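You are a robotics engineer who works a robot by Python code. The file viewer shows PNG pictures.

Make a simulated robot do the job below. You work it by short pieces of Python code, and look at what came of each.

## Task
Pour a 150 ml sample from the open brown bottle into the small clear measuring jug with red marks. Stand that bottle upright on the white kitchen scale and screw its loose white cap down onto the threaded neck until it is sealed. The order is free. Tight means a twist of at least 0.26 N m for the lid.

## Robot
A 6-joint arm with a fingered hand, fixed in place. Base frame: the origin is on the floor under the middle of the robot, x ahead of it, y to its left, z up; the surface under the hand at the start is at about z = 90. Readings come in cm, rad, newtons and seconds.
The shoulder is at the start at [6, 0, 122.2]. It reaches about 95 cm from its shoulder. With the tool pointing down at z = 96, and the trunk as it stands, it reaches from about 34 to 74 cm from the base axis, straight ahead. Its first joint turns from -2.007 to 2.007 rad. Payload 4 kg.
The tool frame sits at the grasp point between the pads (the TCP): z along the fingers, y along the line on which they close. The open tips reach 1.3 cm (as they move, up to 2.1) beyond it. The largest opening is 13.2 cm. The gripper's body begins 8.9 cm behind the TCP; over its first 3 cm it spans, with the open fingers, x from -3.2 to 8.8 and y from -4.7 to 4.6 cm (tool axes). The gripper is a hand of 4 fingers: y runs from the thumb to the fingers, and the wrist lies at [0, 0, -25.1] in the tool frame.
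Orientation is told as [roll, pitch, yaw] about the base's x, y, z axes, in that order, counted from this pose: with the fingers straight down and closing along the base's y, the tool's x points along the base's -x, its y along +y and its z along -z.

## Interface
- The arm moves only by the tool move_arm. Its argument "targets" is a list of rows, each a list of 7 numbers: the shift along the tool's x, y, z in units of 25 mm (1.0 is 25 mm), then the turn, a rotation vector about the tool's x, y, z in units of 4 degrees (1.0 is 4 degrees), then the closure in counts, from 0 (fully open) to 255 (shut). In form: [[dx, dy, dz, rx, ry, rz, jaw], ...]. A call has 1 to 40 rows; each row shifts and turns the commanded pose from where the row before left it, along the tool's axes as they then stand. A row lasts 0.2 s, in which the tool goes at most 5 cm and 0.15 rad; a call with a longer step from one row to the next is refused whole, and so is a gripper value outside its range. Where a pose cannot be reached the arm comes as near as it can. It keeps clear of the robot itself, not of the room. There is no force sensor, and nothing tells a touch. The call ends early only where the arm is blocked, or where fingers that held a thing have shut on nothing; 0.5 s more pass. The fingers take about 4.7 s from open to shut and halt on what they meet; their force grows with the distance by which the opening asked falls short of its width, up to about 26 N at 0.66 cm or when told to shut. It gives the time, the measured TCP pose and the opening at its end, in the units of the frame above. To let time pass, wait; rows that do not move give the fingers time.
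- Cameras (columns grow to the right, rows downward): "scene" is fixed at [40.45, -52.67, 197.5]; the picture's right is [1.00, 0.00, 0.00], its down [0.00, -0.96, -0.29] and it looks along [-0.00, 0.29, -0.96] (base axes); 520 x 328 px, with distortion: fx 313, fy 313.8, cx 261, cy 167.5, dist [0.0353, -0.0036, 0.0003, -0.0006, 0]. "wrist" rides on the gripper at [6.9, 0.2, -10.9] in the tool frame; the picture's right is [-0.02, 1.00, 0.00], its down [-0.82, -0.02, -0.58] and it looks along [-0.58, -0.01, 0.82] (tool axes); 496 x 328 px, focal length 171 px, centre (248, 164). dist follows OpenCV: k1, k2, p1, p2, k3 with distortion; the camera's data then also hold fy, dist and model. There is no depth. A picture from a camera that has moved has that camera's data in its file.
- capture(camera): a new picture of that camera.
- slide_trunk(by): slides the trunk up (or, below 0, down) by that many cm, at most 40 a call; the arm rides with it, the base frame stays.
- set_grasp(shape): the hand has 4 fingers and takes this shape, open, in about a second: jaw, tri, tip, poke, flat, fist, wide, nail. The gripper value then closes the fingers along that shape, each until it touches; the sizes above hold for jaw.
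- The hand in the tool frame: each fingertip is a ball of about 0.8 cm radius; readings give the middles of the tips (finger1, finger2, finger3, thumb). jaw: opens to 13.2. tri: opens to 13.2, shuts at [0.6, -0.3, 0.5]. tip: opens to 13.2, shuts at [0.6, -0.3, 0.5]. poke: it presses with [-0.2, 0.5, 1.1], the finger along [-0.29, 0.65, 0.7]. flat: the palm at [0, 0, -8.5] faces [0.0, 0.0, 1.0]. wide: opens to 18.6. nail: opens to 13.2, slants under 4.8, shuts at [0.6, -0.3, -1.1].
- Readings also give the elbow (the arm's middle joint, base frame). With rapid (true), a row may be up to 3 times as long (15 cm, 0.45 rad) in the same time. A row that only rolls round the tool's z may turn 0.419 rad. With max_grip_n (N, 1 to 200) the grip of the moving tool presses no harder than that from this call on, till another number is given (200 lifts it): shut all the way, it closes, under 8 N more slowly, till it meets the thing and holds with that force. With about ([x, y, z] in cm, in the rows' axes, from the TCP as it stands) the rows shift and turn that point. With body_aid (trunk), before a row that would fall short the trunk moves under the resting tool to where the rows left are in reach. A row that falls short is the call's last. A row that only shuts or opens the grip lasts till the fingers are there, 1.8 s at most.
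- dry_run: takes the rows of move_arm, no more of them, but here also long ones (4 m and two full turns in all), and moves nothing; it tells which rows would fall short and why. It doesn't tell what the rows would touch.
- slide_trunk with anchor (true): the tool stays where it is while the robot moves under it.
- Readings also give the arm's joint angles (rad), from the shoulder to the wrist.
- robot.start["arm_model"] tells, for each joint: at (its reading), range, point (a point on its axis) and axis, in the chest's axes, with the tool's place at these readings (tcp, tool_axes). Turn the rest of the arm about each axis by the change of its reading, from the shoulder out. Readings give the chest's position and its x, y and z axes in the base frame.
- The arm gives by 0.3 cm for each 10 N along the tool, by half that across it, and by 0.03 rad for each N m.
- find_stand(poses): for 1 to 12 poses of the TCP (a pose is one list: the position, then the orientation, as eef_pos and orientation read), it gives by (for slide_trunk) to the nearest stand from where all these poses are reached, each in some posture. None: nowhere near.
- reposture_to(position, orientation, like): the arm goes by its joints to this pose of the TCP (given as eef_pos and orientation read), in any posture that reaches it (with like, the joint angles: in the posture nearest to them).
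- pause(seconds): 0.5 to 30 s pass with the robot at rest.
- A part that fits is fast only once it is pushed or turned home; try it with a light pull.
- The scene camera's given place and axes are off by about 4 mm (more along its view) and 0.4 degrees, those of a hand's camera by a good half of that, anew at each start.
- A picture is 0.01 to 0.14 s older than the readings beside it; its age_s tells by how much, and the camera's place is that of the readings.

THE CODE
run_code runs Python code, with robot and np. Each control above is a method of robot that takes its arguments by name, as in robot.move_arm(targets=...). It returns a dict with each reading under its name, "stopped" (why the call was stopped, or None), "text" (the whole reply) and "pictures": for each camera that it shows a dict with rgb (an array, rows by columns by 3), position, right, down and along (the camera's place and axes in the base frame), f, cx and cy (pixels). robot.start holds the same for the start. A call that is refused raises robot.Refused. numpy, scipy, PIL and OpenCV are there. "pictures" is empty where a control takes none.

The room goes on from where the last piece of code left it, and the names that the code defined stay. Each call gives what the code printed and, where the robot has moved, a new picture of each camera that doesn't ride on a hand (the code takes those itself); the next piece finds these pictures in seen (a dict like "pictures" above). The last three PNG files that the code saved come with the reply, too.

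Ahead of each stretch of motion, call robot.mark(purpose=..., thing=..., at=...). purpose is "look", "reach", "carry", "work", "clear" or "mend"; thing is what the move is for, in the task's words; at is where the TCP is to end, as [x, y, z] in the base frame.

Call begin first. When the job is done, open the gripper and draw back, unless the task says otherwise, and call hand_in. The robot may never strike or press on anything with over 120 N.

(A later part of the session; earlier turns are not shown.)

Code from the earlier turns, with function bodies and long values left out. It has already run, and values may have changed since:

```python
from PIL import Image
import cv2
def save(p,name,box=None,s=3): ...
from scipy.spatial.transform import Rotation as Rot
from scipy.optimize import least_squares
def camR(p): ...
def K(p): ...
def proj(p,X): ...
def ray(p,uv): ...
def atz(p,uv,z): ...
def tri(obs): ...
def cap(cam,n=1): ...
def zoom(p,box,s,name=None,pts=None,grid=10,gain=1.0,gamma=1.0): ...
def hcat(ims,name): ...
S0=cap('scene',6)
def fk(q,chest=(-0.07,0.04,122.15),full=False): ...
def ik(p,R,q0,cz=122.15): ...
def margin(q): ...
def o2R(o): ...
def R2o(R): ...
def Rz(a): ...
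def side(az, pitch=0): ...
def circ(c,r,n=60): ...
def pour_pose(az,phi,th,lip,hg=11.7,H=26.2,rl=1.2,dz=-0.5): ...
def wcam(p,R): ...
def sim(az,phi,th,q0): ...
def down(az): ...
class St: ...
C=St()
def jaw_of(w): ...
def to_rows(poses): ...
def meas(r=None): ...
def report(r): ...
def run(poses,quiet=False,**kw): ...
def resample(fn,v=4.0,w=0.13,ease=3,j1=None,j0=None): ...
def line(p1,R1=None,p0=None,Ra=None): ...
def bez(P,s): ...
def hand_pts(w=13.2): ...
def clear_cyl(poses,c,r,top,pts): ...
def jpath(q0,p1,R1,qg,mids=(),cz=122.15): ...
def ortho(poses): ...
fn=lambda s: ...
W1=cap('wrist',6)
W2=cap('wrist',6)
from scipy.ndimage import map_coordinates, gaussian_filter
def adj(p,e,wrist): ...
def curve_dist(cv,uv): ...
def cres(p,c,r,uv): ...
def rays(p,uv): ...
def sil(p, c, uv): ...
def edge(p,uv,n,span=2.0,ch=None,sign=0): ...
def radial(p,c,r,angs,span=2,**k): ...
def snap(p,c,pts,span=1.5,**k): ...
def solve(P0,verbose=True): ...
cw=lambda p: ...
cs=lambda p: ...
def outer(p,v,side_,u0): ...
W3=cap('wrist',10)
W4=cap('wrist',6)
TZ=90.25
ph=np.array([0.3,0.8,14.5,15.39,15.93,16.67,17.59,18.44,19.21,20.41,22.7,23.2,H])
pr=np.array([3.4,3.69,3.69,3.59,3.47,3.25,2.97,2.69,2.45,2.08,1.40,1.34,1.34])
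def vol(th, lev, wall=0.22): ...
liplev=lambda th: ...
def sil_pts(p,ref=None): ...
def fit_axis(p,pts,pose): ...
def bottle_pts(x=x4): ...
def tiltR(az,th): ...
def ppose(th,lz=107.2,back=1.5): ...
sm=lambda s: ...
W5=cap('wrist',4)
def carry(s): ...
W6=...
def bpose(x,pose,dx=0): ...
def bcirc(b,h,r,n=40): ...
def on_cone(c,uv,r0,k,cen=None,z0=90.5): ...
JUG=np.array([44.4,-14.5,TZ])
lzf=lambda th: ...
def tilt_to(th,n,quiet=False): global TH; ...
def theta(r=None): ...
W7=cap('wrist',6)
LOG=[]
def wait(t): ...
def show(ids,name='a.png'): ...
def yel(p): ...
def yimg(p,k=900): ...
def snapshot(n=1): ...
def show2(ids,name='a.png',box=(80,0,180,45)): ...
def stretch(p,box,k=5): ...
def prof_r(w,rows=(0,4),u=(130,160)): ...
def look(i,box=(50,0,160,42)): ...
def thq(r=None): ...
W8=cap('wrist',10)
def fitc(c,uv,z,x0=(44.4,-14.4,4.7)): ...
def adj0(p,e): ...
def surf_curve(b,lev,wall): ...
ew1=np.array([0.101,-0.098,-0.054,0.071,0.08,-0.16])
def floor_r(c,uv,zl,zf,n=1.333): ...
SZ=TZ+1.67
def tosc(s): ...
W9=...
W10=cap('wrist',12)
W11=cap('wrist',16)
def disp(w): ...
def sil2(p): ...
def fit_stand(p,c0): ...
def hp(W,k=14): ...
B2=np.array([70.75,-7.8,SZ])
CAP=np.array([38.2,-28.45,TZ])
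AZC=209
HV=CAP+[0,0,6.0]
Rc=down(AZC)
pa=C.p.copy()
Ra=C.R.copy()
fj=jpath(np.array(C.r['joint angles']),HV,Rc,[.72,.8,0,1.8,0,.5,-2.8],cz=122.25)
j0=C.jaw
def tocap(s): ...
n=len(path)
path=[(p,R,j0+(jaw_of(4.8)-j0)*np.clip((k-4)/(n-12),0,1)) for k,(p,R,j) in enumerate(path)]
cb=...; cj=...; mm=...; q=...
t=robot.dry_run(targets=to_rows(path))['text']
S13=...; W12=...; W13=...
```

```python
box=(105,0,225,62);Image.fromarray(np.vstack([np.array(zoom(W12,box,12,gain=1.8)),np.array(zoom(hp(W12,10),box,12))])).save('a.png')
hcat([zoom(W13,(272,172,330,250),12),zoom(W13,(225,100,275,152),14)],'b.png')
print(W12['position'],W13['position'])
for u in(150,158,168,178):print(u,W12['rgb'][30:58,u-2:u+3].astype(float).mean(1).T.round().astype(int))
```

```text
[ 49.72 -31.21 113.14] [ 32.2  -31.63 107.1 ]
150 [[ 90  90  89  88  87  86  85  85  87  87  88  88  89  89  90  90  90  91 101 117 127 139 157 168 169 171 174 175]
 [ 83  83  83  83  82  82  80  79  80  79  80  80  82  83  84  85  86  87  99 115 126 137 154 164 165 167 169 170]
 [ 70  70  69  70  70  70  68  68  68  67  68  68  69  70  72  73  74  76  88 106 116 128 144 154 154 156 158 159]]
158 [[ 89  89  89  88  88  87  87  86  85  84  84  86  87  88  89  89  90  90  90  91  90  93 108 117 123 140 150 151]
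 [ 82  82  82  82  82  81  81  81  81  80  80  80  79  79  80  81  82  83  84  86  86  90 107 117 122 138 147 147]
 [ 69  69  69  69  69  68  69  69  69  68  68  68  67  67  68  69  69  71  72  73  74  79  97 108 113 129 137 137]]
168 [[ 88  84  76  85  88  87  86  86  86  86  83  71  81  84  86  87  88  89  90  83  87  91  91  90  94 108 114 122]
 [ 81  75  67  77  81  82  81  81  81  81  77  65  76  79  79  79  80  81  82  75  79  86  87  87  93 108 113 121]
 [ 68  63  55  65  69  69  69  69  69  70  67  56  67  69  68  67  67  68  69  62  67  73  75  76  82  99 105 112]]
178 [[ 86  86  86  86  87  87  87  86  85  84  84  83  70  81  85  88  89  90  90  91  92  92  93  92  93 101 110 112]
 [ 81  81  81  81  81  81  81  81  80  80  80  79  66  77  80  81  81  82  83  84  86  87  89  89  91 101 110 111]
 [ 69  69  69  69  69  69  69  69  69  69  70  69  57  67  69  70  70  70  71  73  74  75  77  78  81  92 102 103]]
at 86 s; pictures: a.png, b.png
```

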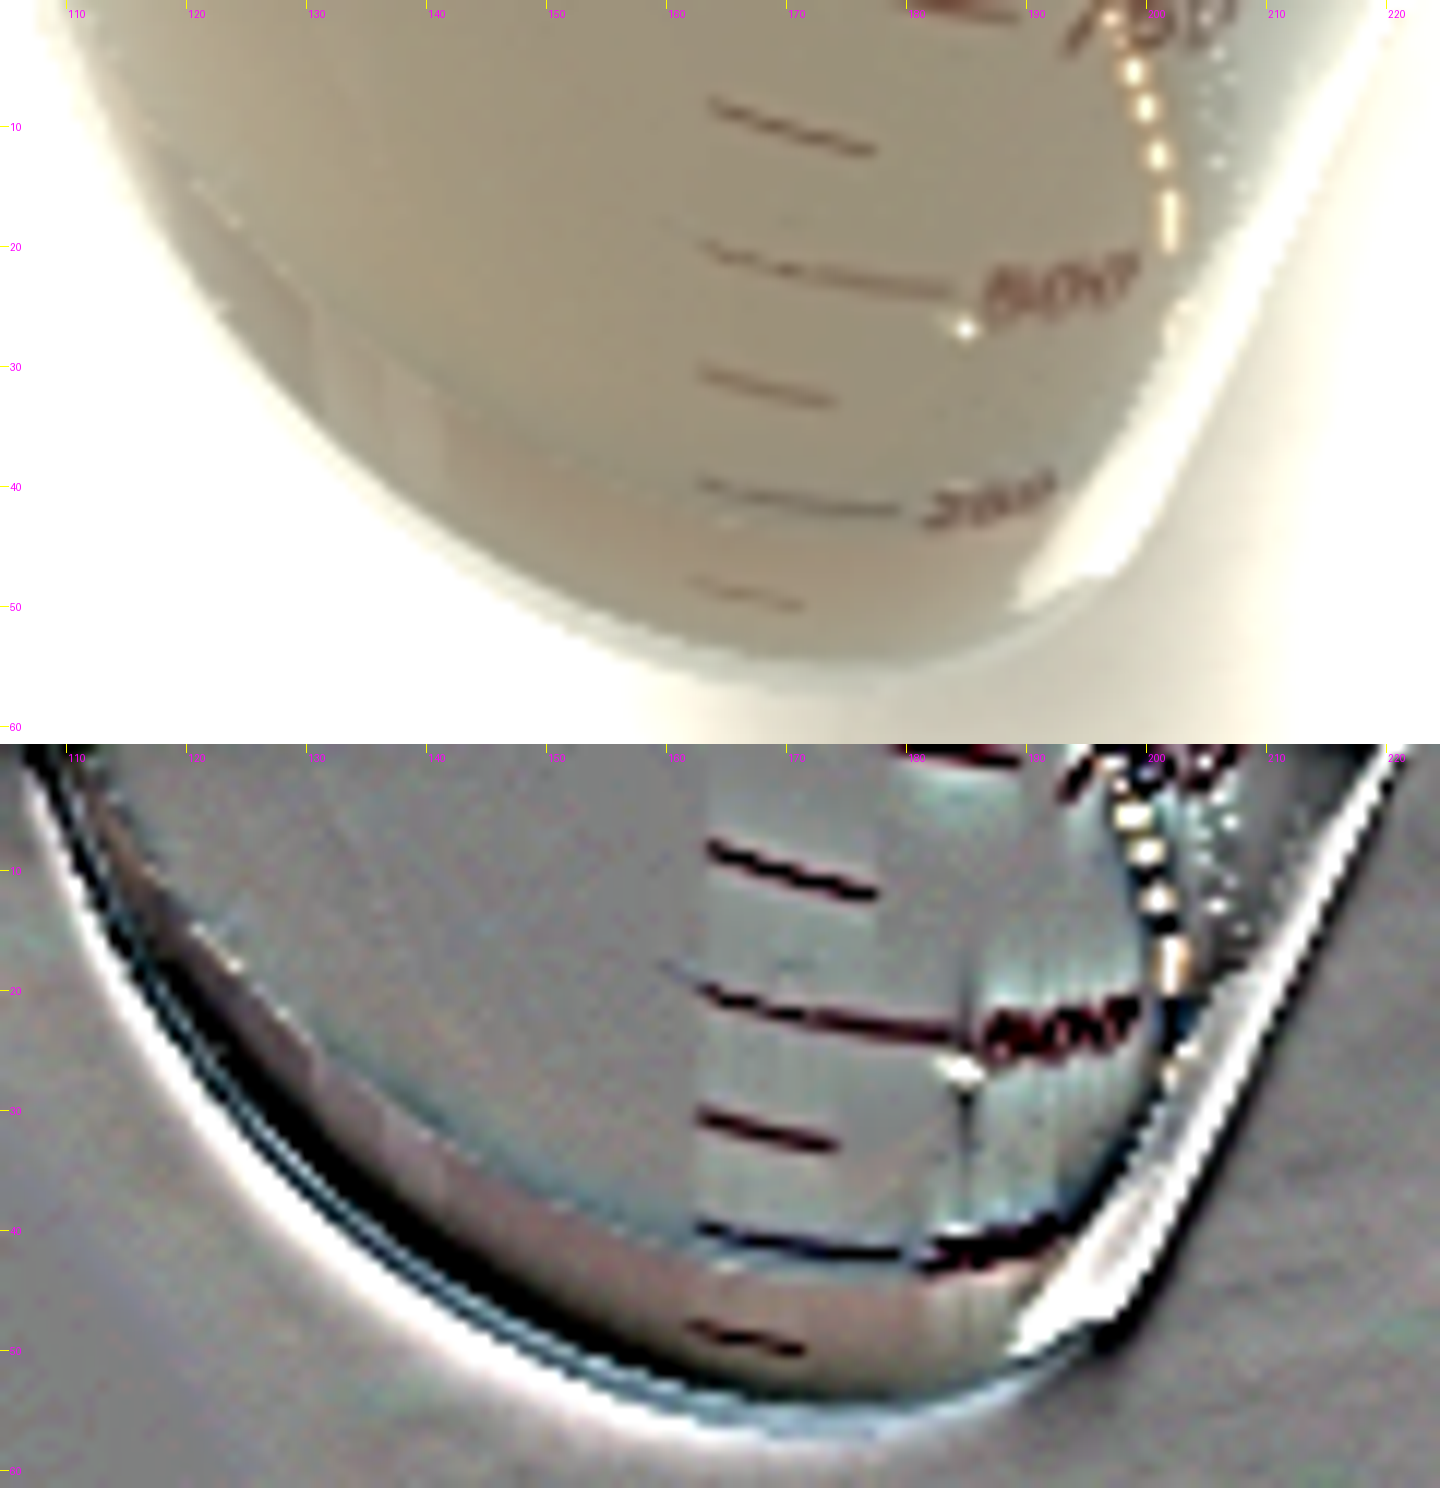

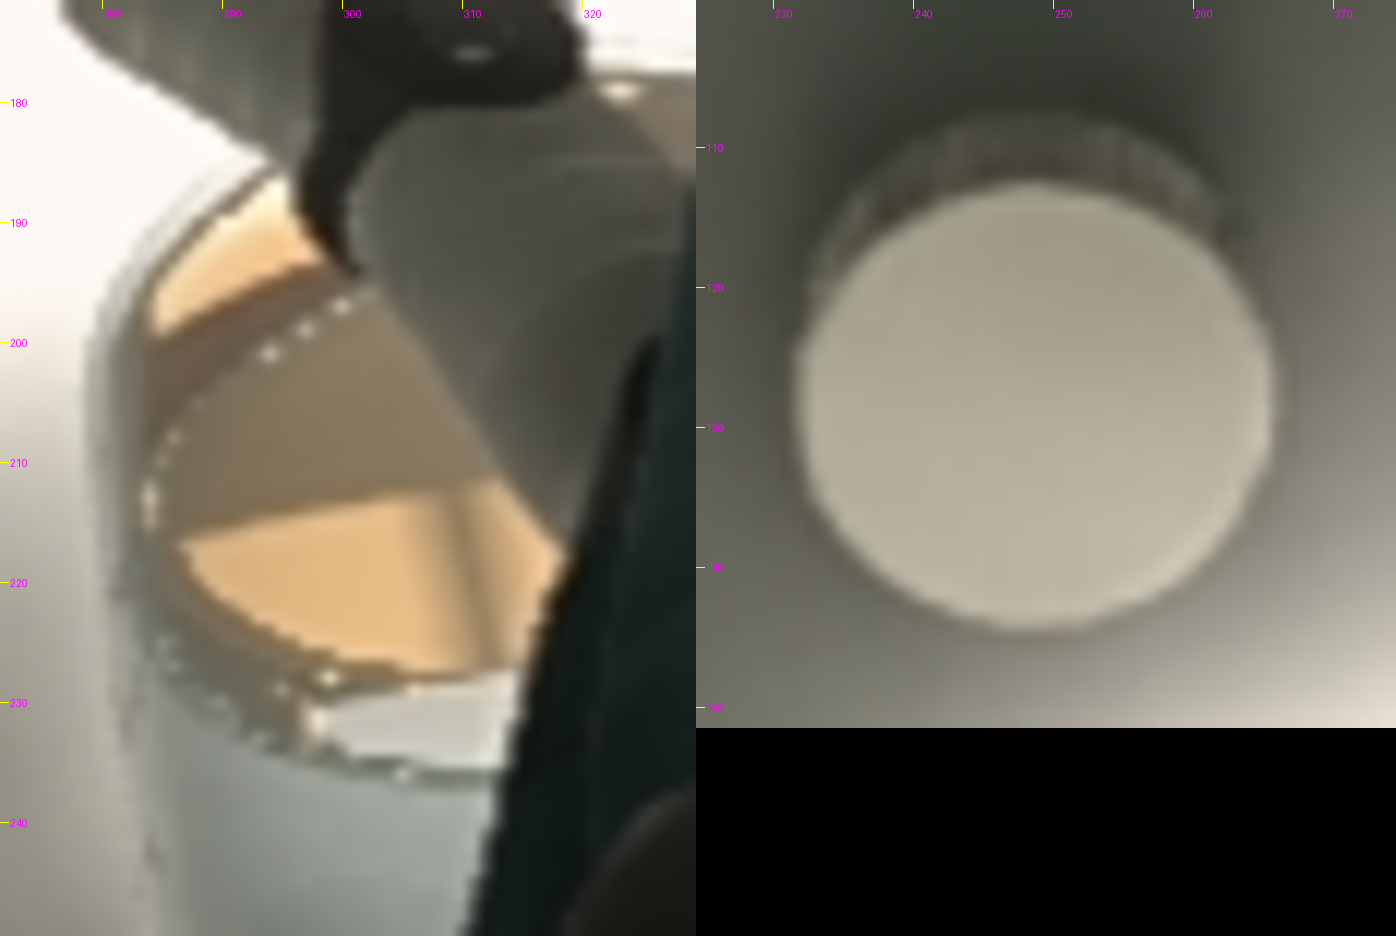

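```python
# mean camera-in-tool from all readings (their noise is independent)
Ws=[W1,W2,W4,W5,W6,W7,W8,W10,W11,W13]+[l[2] for l in LOG]
camT=np.mean([meas(W['r'])[1].T@(W['position']-meas(W['r'])[0]) for W in Ws],0)
camRT=Rot.from_matrix([camR(W)@meas(W['r'])[1] for W in Ws]).mean().as_matrix();print(camT,camRT)
TC=adj(dict(position=camT,right=camRT[0],down=camRT[1],along=camRT[2],f=171.,cx=248.,cy=164.),ew1,True)  # camera in the tool frame
def pose_of(W):
    p1,R1=meas(W['r']);R2=camR(W).T@camRT;R=Rot.from_matrix([R1,R2]).mean().as_matrix();return (p1+W['position']-R@camT)/2,R
def camof(W):
    p,R=pose_of(W);c=dict(TC);c['position']=p+R@TC['position']
    for k in('right','down','along'):c[k]=R@TC[k]
    c['rgb']=W['rgb'];return c
e13=radial(W13,(248.8,128.5),16.5,range(0,360,15),sign=-1)
e12=snap(W12,np.array([28,86]),[(3,73),(10,67.5),(20,65.3),(30,66.5),(42,72),(52,81),(56,90),(53,99),(45,104.5),(35,106),(25,104.5),(14,99.5),(5,92)],sign=-1,span=2.5)
c13,c12=camof(W13),camof(W12)
s=least_squares(lambda x:np.r_[cres(c13,x[:3],x[3],e13),.5*cres(c12,x[:3],x[3],e12)],[38.2,-28.4,91.7,1.67],loss='soft_l1');print(s.x,s.fun.round(1));capx=s.x
for z in(91.6,91.8):print(z,fitc(c13,e13,z,(38.2,-28.4,1.67)))
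s=least_squares(lambda x:np.r_[cres(c13,[*capx[:2],x[0]],capx[3],[(248,107.2),(240,109.3),(257,109.3)]),cres(c12,[*capx[:2],x[0]],capx[3],[(64,96),(58,107),(46,111.5)])],[90.2]);print(s.x,s.fun)
print(pose_of(W13)[0],C.p)
hcat([zoom(W12,(0,55,80,125),9,pts=e12),zoom(S13,(325,85,385,150),10)],'a.png')
```

```text
[  6.823   0.213 -10.916] [[-0.026  1.    -0.   ]
 [-0.816 -0.021 -0.577]
 [-0.577 -0.015  0.817]]
[ 38.218 -28.256  91.496   1.658] [-0.3 -0.3 -0.4 -0.4 -0.3 -0.3 -0.1 -0.2  0.   0.1  0.2  0.3  0.2  0.6  0.   0.1  0.  -0.   0.2 -0.2 -0.1  0.  -0.2  0.1  0.3  0.6  0.7  0.7  0.7  0.7  0.4
  0.  -0.5 -0.5 -0.7 -0.6 -0.6]
91.6 (array([ 38.179, -28.305,   1.642]), np.float64(0.1447316905424436))
91.8 (array([ 38.101, -28.347,   1.621]), np.float64(0.1447316905877518))
[89.813] [ 0.016  0.51  -0.022 -0.002 -0.353  0.217]
[ 38.311 -28.503  96.204] [ 38.2  -28.45  96.25]
at 86 s; pictures: a.png
```

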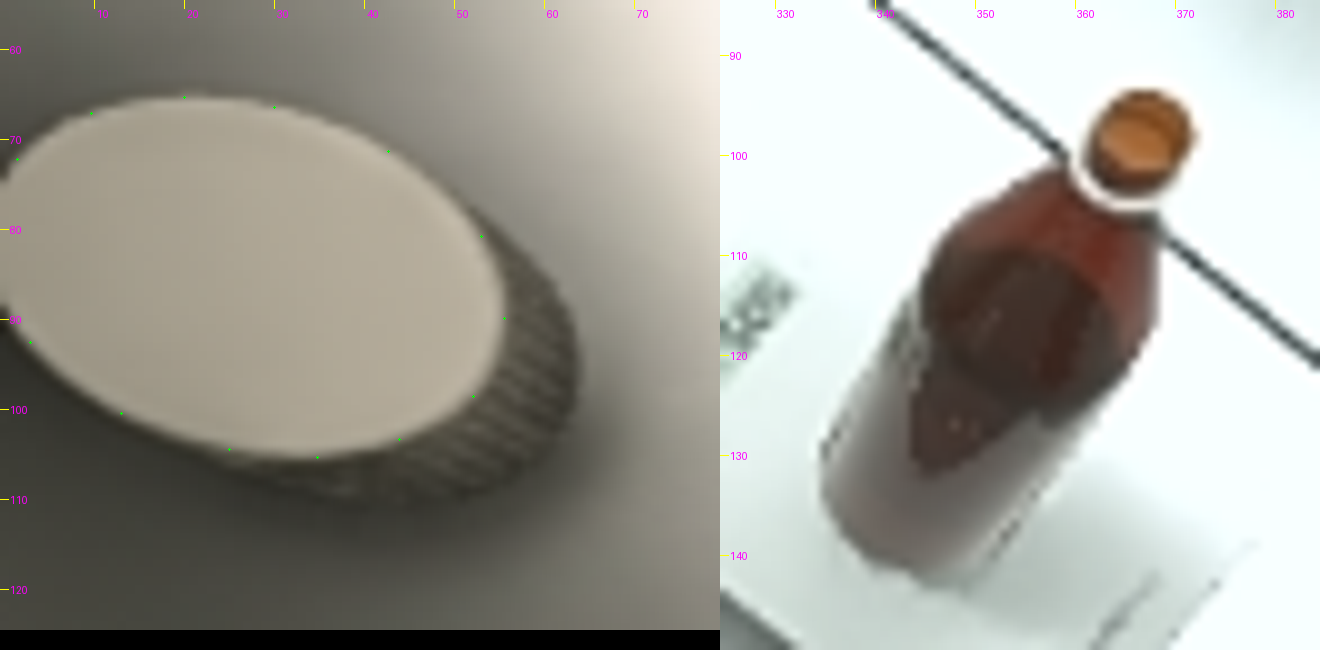

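```python
GC=np.array([38.14,-28.27,91.52])
robot.mark(purpose='reach',thing='loose white cap',at=[float(v) for v in GC])
run(resample(line(GC),v=1.3,ease=2))
cap('wrist',2);W14=cap('wrist',6);W14['r']=C.r
zoom(W14,(180,100,320,200),10,'a.png',pts=proj(TC,np.vstack([circ([0,0,0],1.65),C.r['fingertips']])))
u=proj(TC,[0,0,0])[0];e14=radial(W14,u,21,range(0,360,15),span=4,sign=-1)
s=least_squares(lambda x:cres(TC,x,1.655,e14),[0,0,0],loss='cauchy',f_scale=.4);print(s.x,s.fun.round(1))
```

```text
t 87.1 stop None p [ 38.24 -28.13  91.57] err [0.1  0.14 0.05] rot err(deg,base) [-0.206  0.017 -0.008] w 4.86 
 q [0.717, 0.859, 0.0, 2.04, -0.009, 0.243, -2.786] chest [-0.04, -0.06, 122.25] tips [[1.84, 3.23, 0.49], [-1.77, 3.23, 0.46], [-1.9, -3.17, 0.48], [1.81, -3.21, 0.51]]
[-0.106 -0.057  0.153] [ 0.6  1.6  1.5 -1.5 -1.8 -1.4 -1.8 -7.   1.   0.1 -0.  -0.3 -0.1  0.2  0.4  0.  -0.   0.1 -0.1 -0.1 -0.1 -0.2 -0.1  0.2]
at 87 s; pictures: scene, a.png
```

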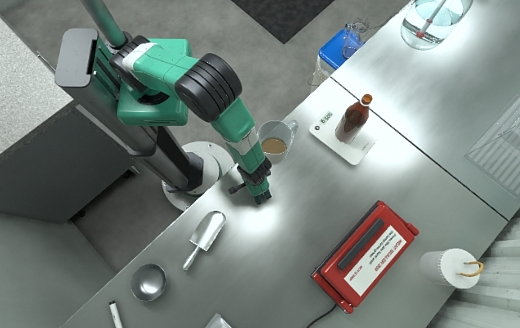

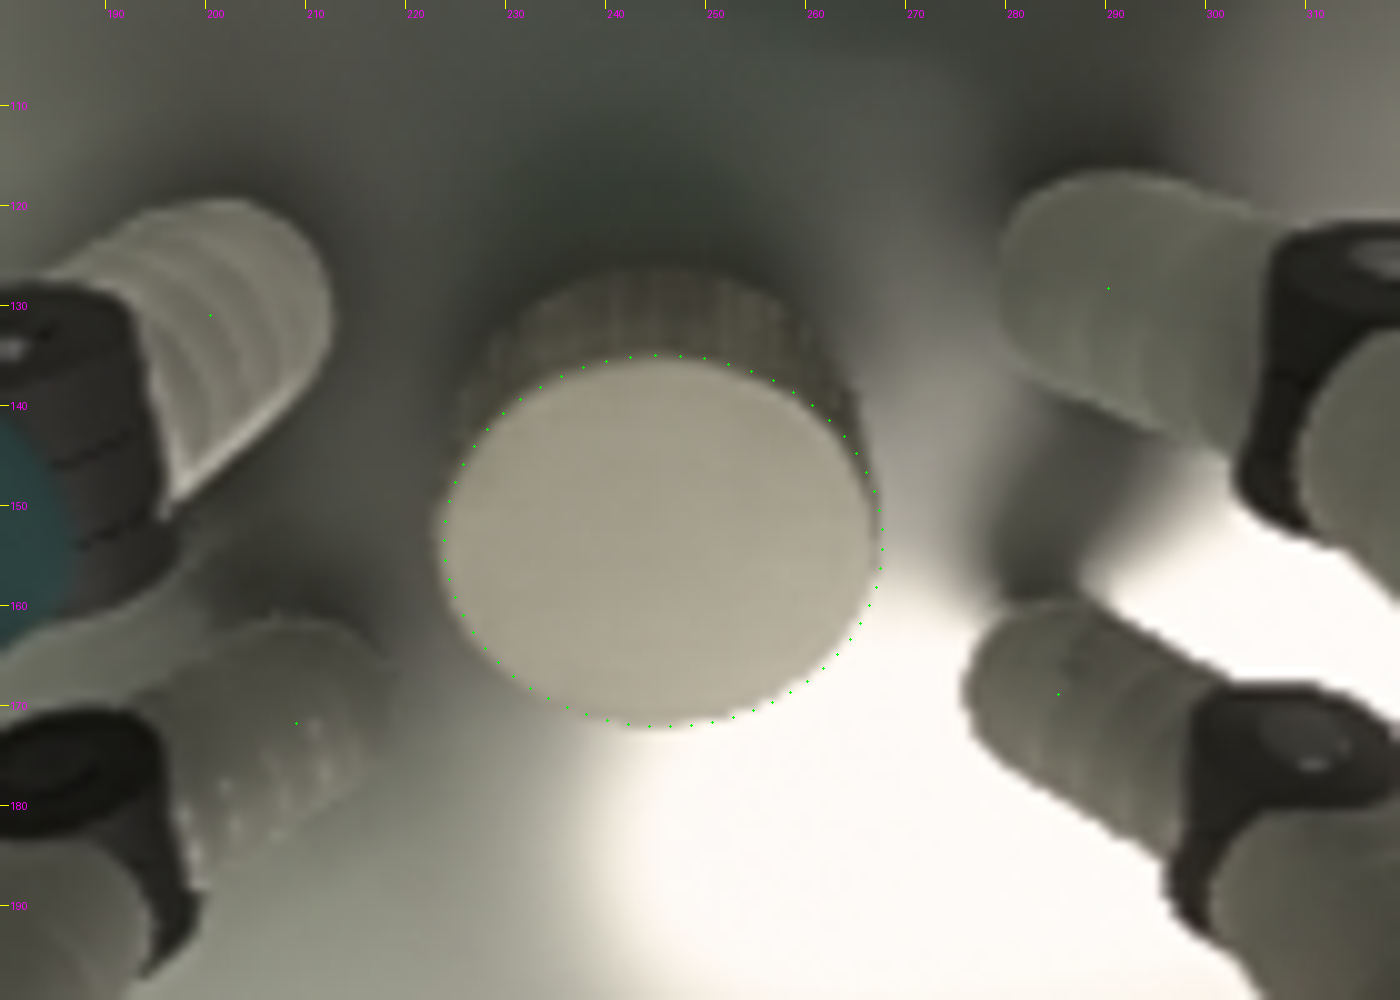

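```python
run([(C.p,C.R,255)],max_grip_n=16)
cap('wrist',2);W15=cap('wrist',6);W15['r']=C.r
zoom(W15,(180,100,320,200),10,'a.png',pts=proj(TC,np.vstack([circ([0,0,0],1.65),C.r['fingertips']])))
```

```text
t 89.7 stop None p [ 38.23 -28.12  91.56] err [0.09 0.15 0.04] rot err(deg,base) [-0.206  0.017 -0.008] w 1.15 
 q [0.717, 0.859, 0.0, 2.04, -0.009, 0.243, -2.786] chest [-0.05, -0.06, 122.25] tips [[1.78, 1.35, 0.35], [-1.81, 1.24, 0.38], [-1.79, -1.0, 0.46], [1.8, -1.09, 0.41]]
at 90 s; pictures: scene, a.png
```

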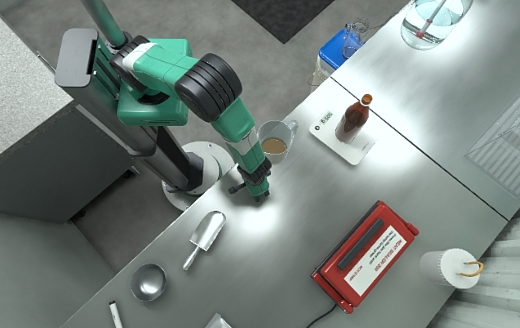

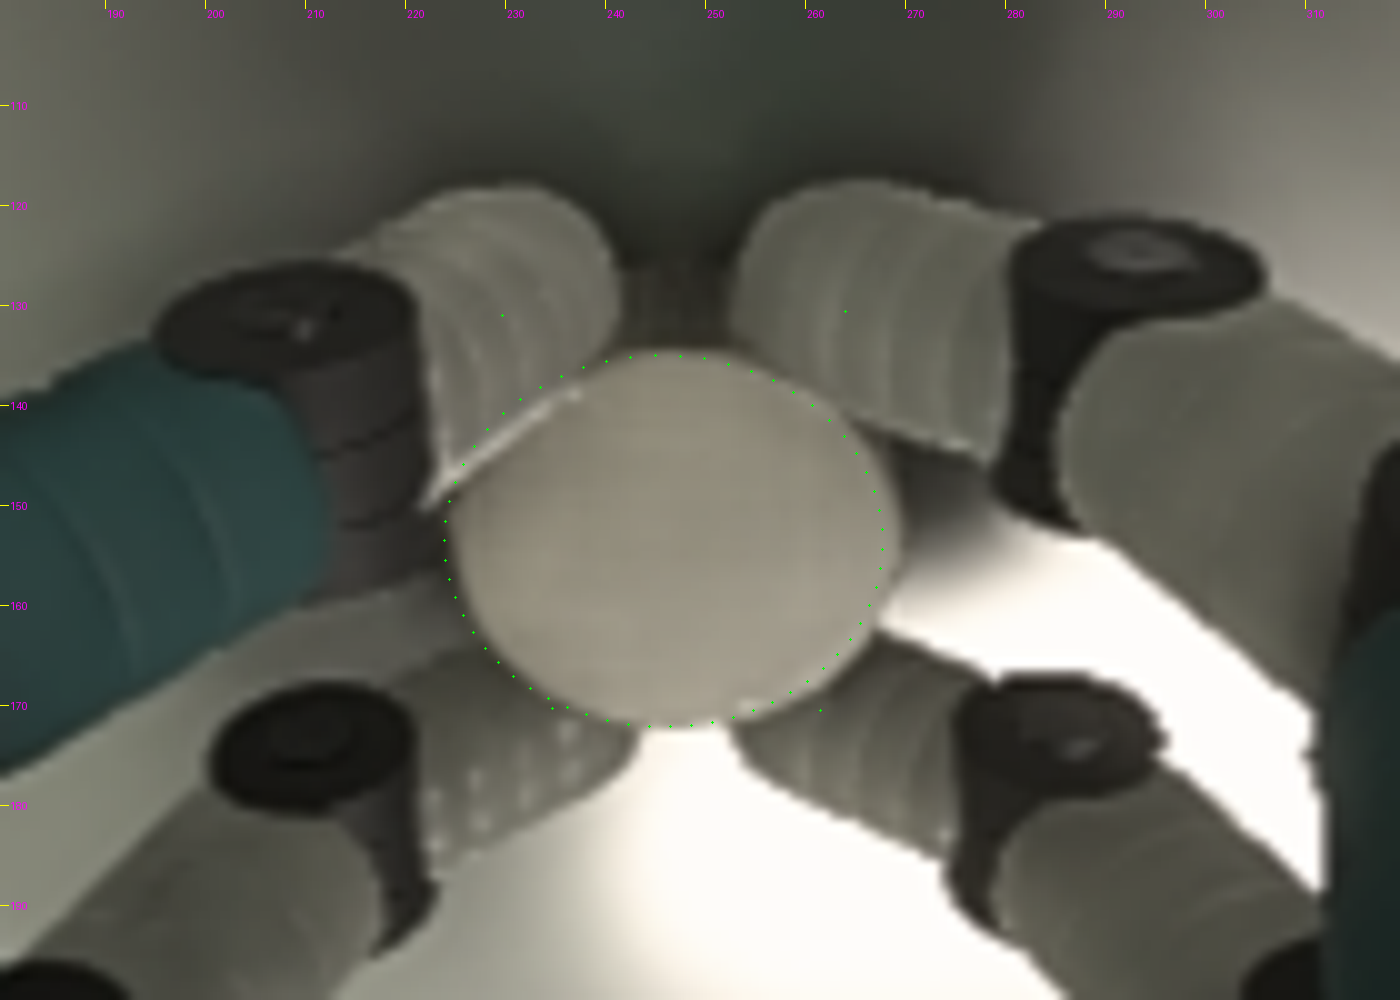

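```python
robot.mark(purpose='carry',thing='white cap onto the bottle neck',at=[70.75,-7.8,118.6])
print(C.r['trunk travel left (down, up)'])
z0=C.r['chest position'][2];C.r=robot.slide_trunk(by=5.9);C.p=C.p+[0,0,5.9];report(C.r)
cap('wrist',2);W16=cap('wrist',8);W16['r']=C.r
def cap_edge(W):
    u=np.array([247,153.3]);an=np.radians(np.r_[-15:30:7,35:150:8,155:192:7,255:290:7]);pts=u+np.c_[22.3*np.cos(an),19*np.sin(an)]
    return snap(W,u,pts,span=2.5)
def cap_fit(W):
    e=cap_edge(W);s=least_squares(lambda x:cres(TC,x,1.665,e),[0,0,0],loss='cauchy',f_scale=.3)
    def f(x):
        return curve_dist(proj(TC,Rot.from_rotvec([x[3],x[4],0]).apply(circ([0,0,0],1.665,120))+x[:3]),e)
    s2=least_squares(f,[*s.x,0,0],loss='cauchy',f_scale=.3);print('cap in tool',s.x,np.std(s.fun).round(2),'| with tilt',s2.x[:3],np.degrees(s2.x[3:]),np.std(s2.fun).round(2));return s.x,e
cap_fit(W15);xc,e=cap_fit(W16)
zoom(W16,(180,100,320,200),10,'a.png',pts=e)
```

```text
[-92.9, 6.1]
t 91.0 stop None p [ 38.2  -28.09  97.41] err [ 0.06  0.18 -0.01] rot err(deg,base) [-0.206  0.017 -0.008] w 1.17 
 q [0.717, 0.86, 0.0, 2.04, -0.009, 0.241, -2.786] chest [-0.01, 0.09, 128.21] tips [[1.78, 1.35, 0.35], [-1.78, 1.15, 0.32], [-1.79, -1.0, 0.46], [1.8, -1.09, 0.41]]
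cap in tool [ 0.059  0.114 -0.083] 0.58 | with tilt [ 0.06   0.11  -0.085] [-0.538 -0.085] 0.57
cap in tool [-0.059  0.132  0.036] 0.69 | with tilt [-0.077  0.146  0.065] [ 1.396 -0.284] 0.74
at 91 s; pictures: scene, a.png
```

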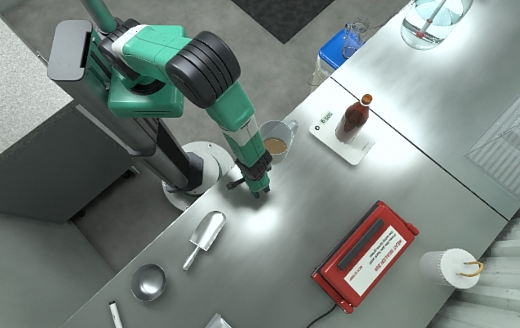

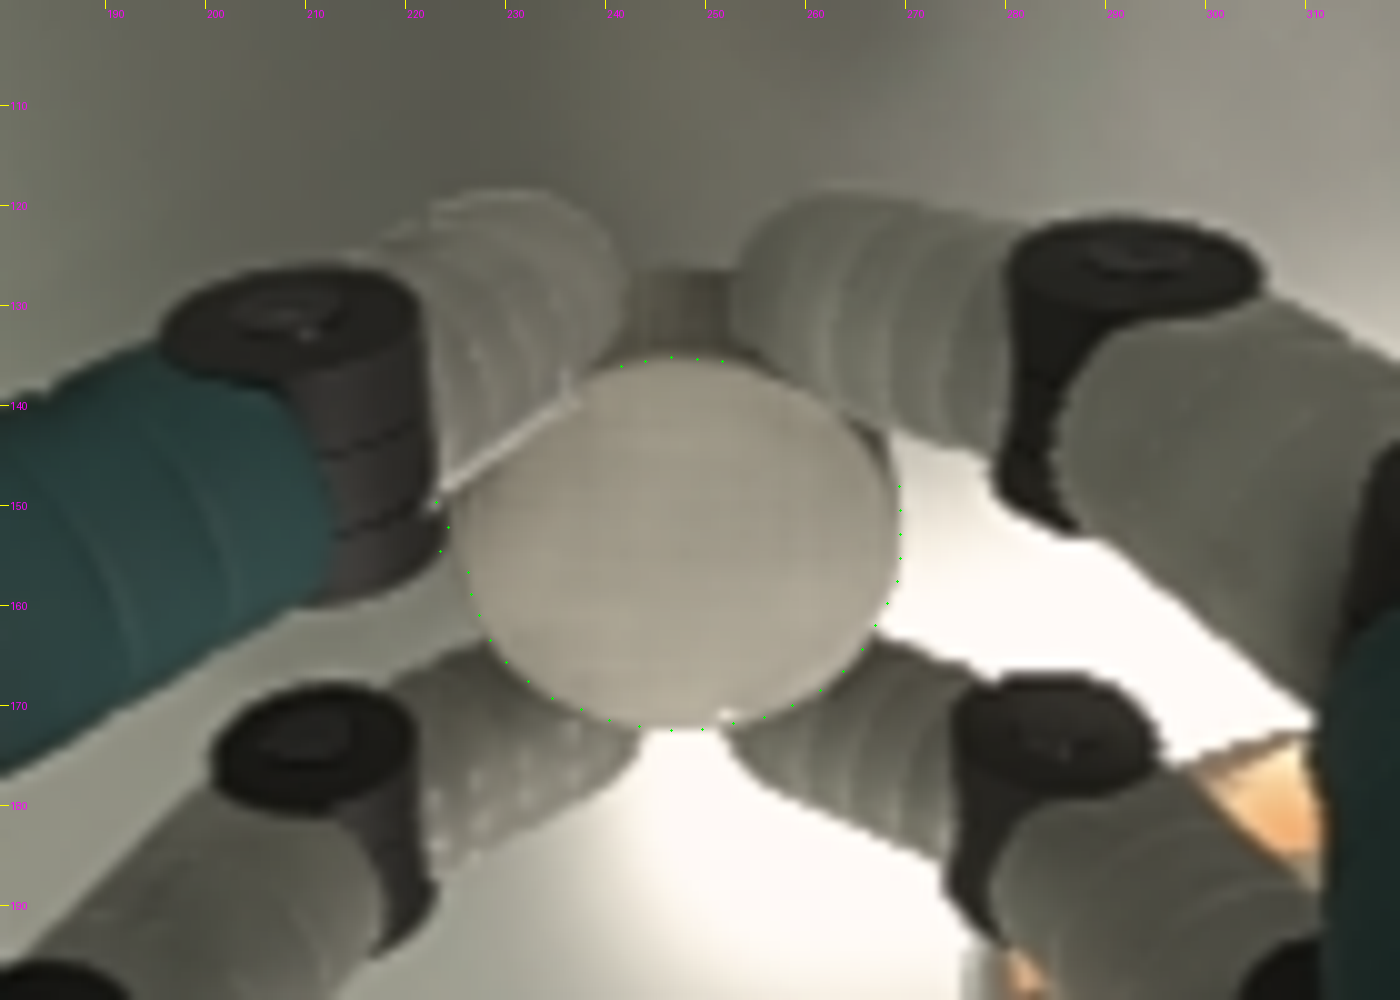

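```python
AZN=241.;Rn=down(AZN);NK=np.array([70.72,-7.8,117.5])
PN=NK+8*Rn[:,0]+[0,0,3.7]
pa=C.p.copy();l=line(PN,Rn)
path=ortho(resample(lambda s:(bez([pa,pa+[3,-1,18],PN+9*Rn[:,0]+[-4,0,0],PN],s),l(s)[1]),v=4.0))
q=np.array(C.r['joint angles']);mm=9
for p,R,j in path:
    q,e=ik(p,R,q,128.2);mm=min(mm,margin(q))
cj=clear_cyl(path,JUG,6.9,104.7,hand_pts(6));cb=clear_cyl(path,B2,1.8,118,hand_pts(2))
t=robot.dry_run(targets=to_rows(path+[(NK+[0,0,2.5],Rn,255)]))['text'];print(len(path),mm,cj,cb,t)
if cj>2 and cb>1.5 and 'every row' in t:
    run(path);cap('wrist',2);W17=cap('wrist',10);W17['r']=C.r;S17=cap('scene',8);S17['r']=C.r
    save(W17,'a.png');c=camof(W17)
    zoom(W17,(205,120,290,215),11,'b.png',pts=proj(c,np.vstack([circ(NK,1.35,30),circ(NK-[0,0,1.7],1.65,30)])))
```

```text
13 0.12757876793681122 2.23 4.28 every row is in reach
fingertips at the last pose, as now bent (base frame): [[68.8, -8.6, 119.6], [70.7, -5.5, 119.6], [72.5, -6.6, 119.6], [70.8, -9.8, 119.6]]
t 94.1 stop None p [ 66.7  -14.62 121.19] err [-0.142  0.177 -0.01 ] rot err(deg,base) [-0.301  0.167 -0.095] w 1.16 
 q [0.234, 0.888, 0.0, 0.922, -0.005, 1.333, -2.868] chest [-0.01, 0.08, 128.21] tips [[1.78, 1.35, 0.35], [-1.78, 1.15, 0.32], [-1.79, -1.0, 0.46], [1.8, -1.09, 0.41]]
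at 94 s; pictures: scene, a.png, b.png
```

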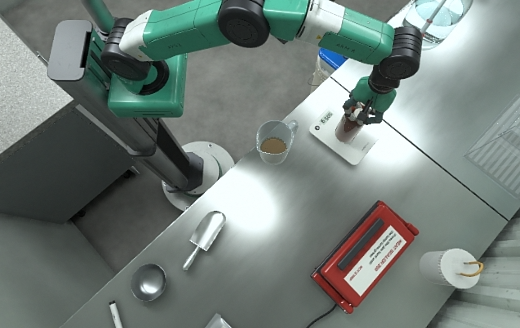

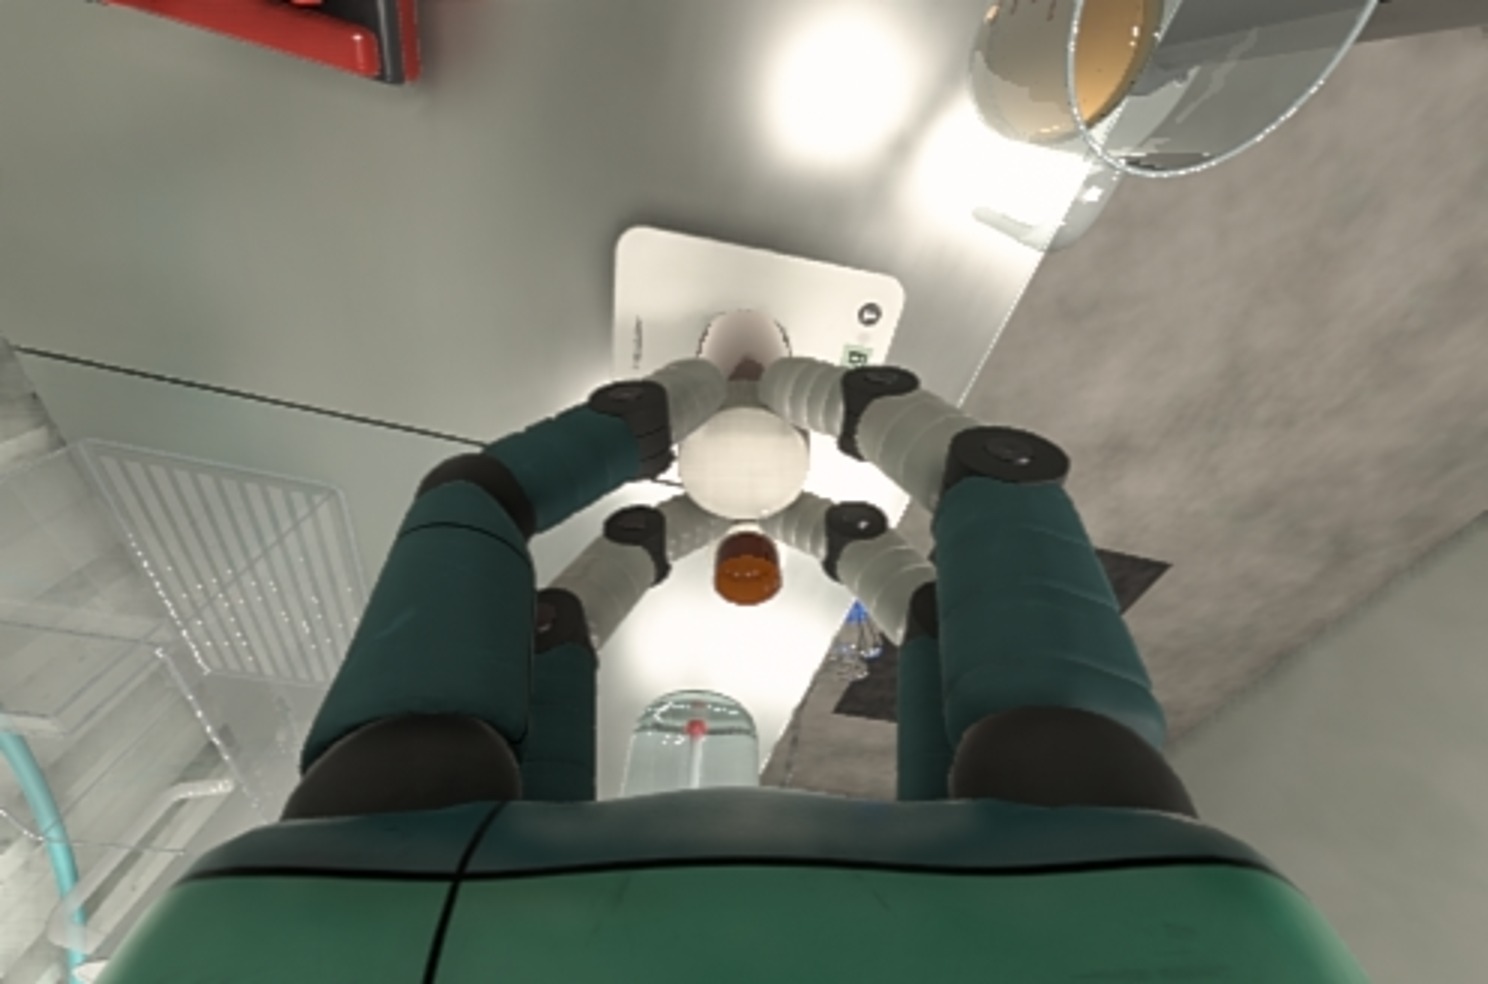

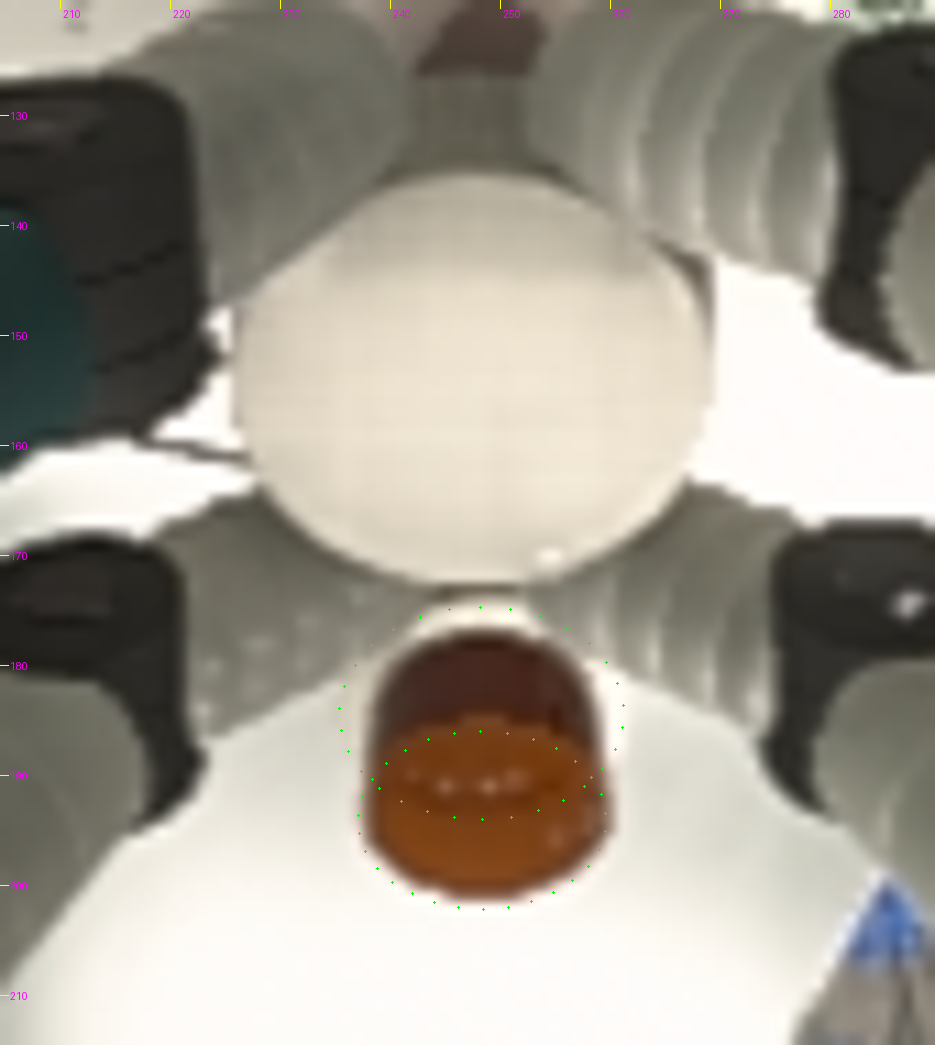

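```python
c17=camof(W17);c11=camof(W11)
m17=snap(W17,np.array([248.7,193]),[(237.7,193),(238.5,196.5),(241,199),(245,201),(249,201.6),(253,200.8),(257,198.5),(259.7,195),(260,191)],sign=1)
m17=np.vstack([m17,[(248.5,184.6)]])
b17=snap(W17,np.array([247.5,118]),[(233,115),(234.5,110),(238,106),(247,102.8),(256,105.5),(260.5,110),(262.5,115)],sign=1)
s12=np.array([edge(W12,uv,(0.4,1),3)[0] for uv in[(335,47.5),(360,31),(375,20),(345,89),(380,74.5),(395,69)]])
print('W12',sil(c12,NK[:2],s12)[:2])
pts=sil2(W11)
def f(x):
    r,z,t=sil(c11,x[:2],pts);return r-np.interp(z-x[2],ph,pr)
print('W11',least_squares(f,[70.7,-7.8,92],loss='cauchy',f_scale=.03).x)
for z in(117.2,117.4,117.6):print('mouth',z,fitc(c17,m17,z,(70.7,-7.8,1.35)))
s=least_squares(lambda x:cres(c17,[*x,92.1],3.62,b17),NK[:2]);print('base',s.x,s.fun.round(1))
print(pose_of(W17)[0],C.p,fk(np.array(C.r['joint angles']),C.r['chest position'])[0]);xc,e=cap_fit(W17)
```

```text
W12 (array([3.767, 3.824, 3.795, 3.513, 3.532, 3.464]), array([ 94.908,  98.774, 100.701,  94.494,  99.822, 101.573]))
W11 [70.72  -7.793 92.107]
mouth 117.2 (array([70.742, -7.662,  1.391]), np.float64(0.15297615635721357))
mouth 117.4 (array([70.642, -7.834,  1.372]), np.float64(0.15297615631924916))
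mouth 117.6 (array([70.542, -8.007,  1.353]), np.float64(0.15297615569776288))
base [70.741 -7.848] [ 0.8  0.7 -1.   0.5 -1.1  0.9  0.6]
[ 66.884 -14.699 121.211] [ 66.842 -14.797 121.2  ] [ 66.857 -14.549 121.284]
cap in tool [-0.031  0.117 -0.018] 0.78 | with tilt [ 0.077  0.096 -0.19 ] [-1.314  1.834] 0.66
at 94 s; pictures: none, as the robot has not moved
```

```python
NK=np.array([70.68,-7.8,117.4]);CT=np.array([0,0.12,0.])
def npose(z,az,off=(0,0)):
    R=down(az);return np.array([NK[0]+off[0],NK[1]+off[1],z])-R@CT,R
pa=C.p.copy();pb=npose(119.55,AZN)[0]
run(resample(lambda s:(bez([pa,pb+[0,0,1.6],pb+[0,0,1.2],pb],s),Rn),v=2.0))
cap('wrist',2);W18=cap('wrist',10);W18['r']=C.r;S18=cap('scene',8);S18['r']=C.r
c=camof(W18);print(pose_of(W18)[0]-C.p,fk(np.array(C.r['joint angles']),C.r['chest position'])[0]-C.p)
box=(205,55,325,150)
zoom(W18,box,11,'a.png',pts=proj(c,np.vstack([circ(NK,1.37,30),circ(NK-[0,0,1.7],1.65,30),circ([*NK[:2],92.1+14.5],3.69,60),circ([*NK[:2],92.1+.6],3.69,60)])))
zoom(S18,(315,65,405,150),10,'b.png')
```

```text
t 96.1 stop None p [ 70.8   -7.67 119.56] err [0.015 0.188 0.01 ] rot err(deg,base) [-0.301  0.167 -0.095] w 1.16 
 q [0.115, 1.014, 0.0, 0.71, -0.005, 1.419, -2.751] chest [-0.01, 0.08, 128.2] tips [[1.78, 1.35, 0.35], [-1.78, 1.15, 0.32], [-1.79, -1.0, 0.46], [1.8, -1.09, 0.41]]
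[ 0.049  0.183 -0.015] [0.019 0.332 0.049]
at 96 s; pictures: scene, a.png, b.png
```

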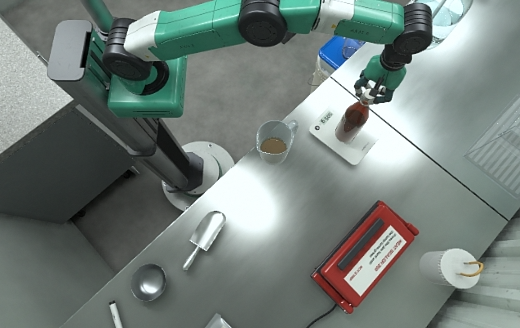

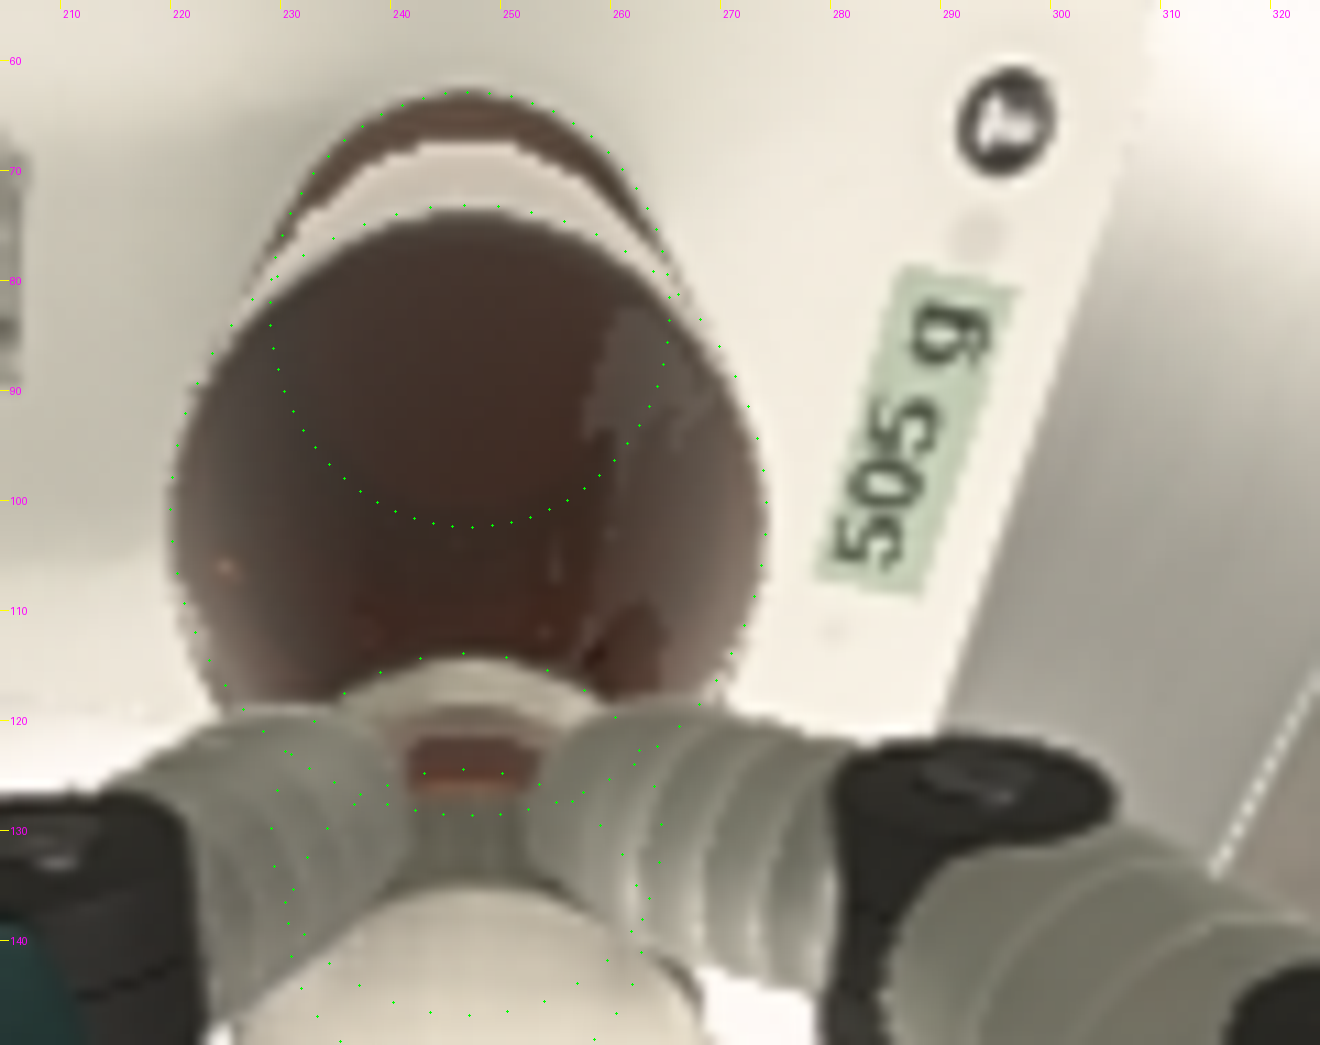

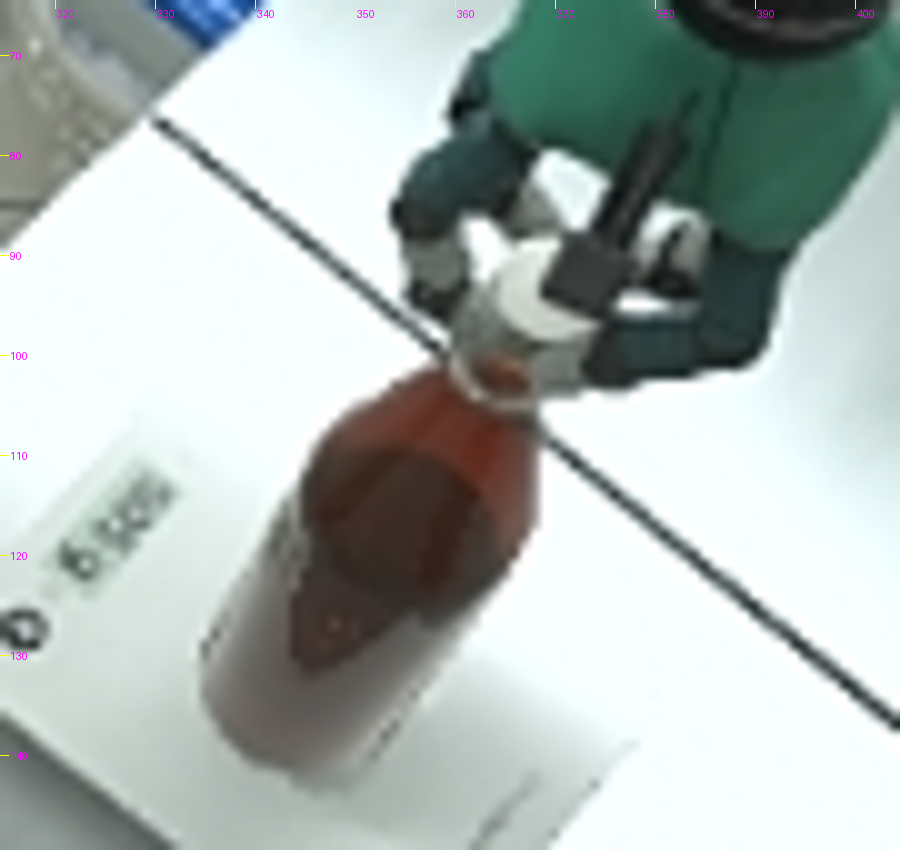

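```python
DISP=atz(camof(W18),(287.6,93.5),92.0);ux=np.array([-.66,-.75,0]);ux/=np.linalg.norm(ux);uy=np.cross(ux,[0,0,1])
def rect(c,rgb,cen,ux,uy,w,h,k):
    X,Y=np.meshgrid((np.arange(int(w*k))/k-w/2),(np.arange(int(h*k))/k-h/2));Pn=cen+X.reshape(-1,1)*ux+Y.reshape(-1,1)*uy
    uv=proj(c,Pn).reshape(*X.shape,2).astype(np.float32);return Image.fromarray(cv2.remap(rgb,uv[...,0],uv[...,1],cv2.INTER_CUBIC))
DISPS=atz(S0,(326,117.2),92.0)
N=[]
def st(n=4):
    cap('wrist',1);W=cap('wrist',n);W['r']=C.r;S=cap('scene',n);S['r']=C.r;N.append((W,S,C.p.copy(),C.R.copy()));p,R=pose_of(W)
    print('#',len(N)-1,'cmd z',C.p[2].round(2),'err',p-C.p,'yaw lag',np.degrees(Rot.from_matrix(R@C.R.T).as_rotvec()))
    im=Image.new('RGB',(780,900));im.paste(zoom(W,(182,55,312,180),6),(0,0));im.paste(rect(camof(W),W['rgb'],DISP,ux,uy,9,3.6,40),(0,752));im.paste(rect(S,S['rgb'],DISPS,ux,uy,9,3.6,40),(380,752));return im
OFF=np.array([-0.04,-0.18])
robot.mark(purpose='carry',thing='white cap onto the bottle neck',at=[float(v) for v in npose(118.2,AZN,OFF)[0]])
run([(*npose(z,AZN,OFF),255) for z in(119.35,119.15,118.95,118.75,118.6)]);a=st();a.save('a.png')
```

```text
t 97.6 stop None p [ 70.72  -7.95 118.91] err [-0.025  0.088  0.31 ] rot err(deg,base) [-0.289 -0.167  0.078] w 1.15 
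 q [0.12, 1.016, 0.0, 0.733, -0.002, 1.393, -2.754] chest [-0.06, 0.09, 128.21] tips [[1.78, 1.35, 0.35], [-1.78, 1.15, 0.32], [-1.79, -1.0, 0.46], [1.93, -1.03, 0.4]]
# 0 cmd z 118.6 err [0.025 0.033 0.247] yaw lag [-0.204 -0.158  0.053]
at 98 s; pictures: scene, a.png
```

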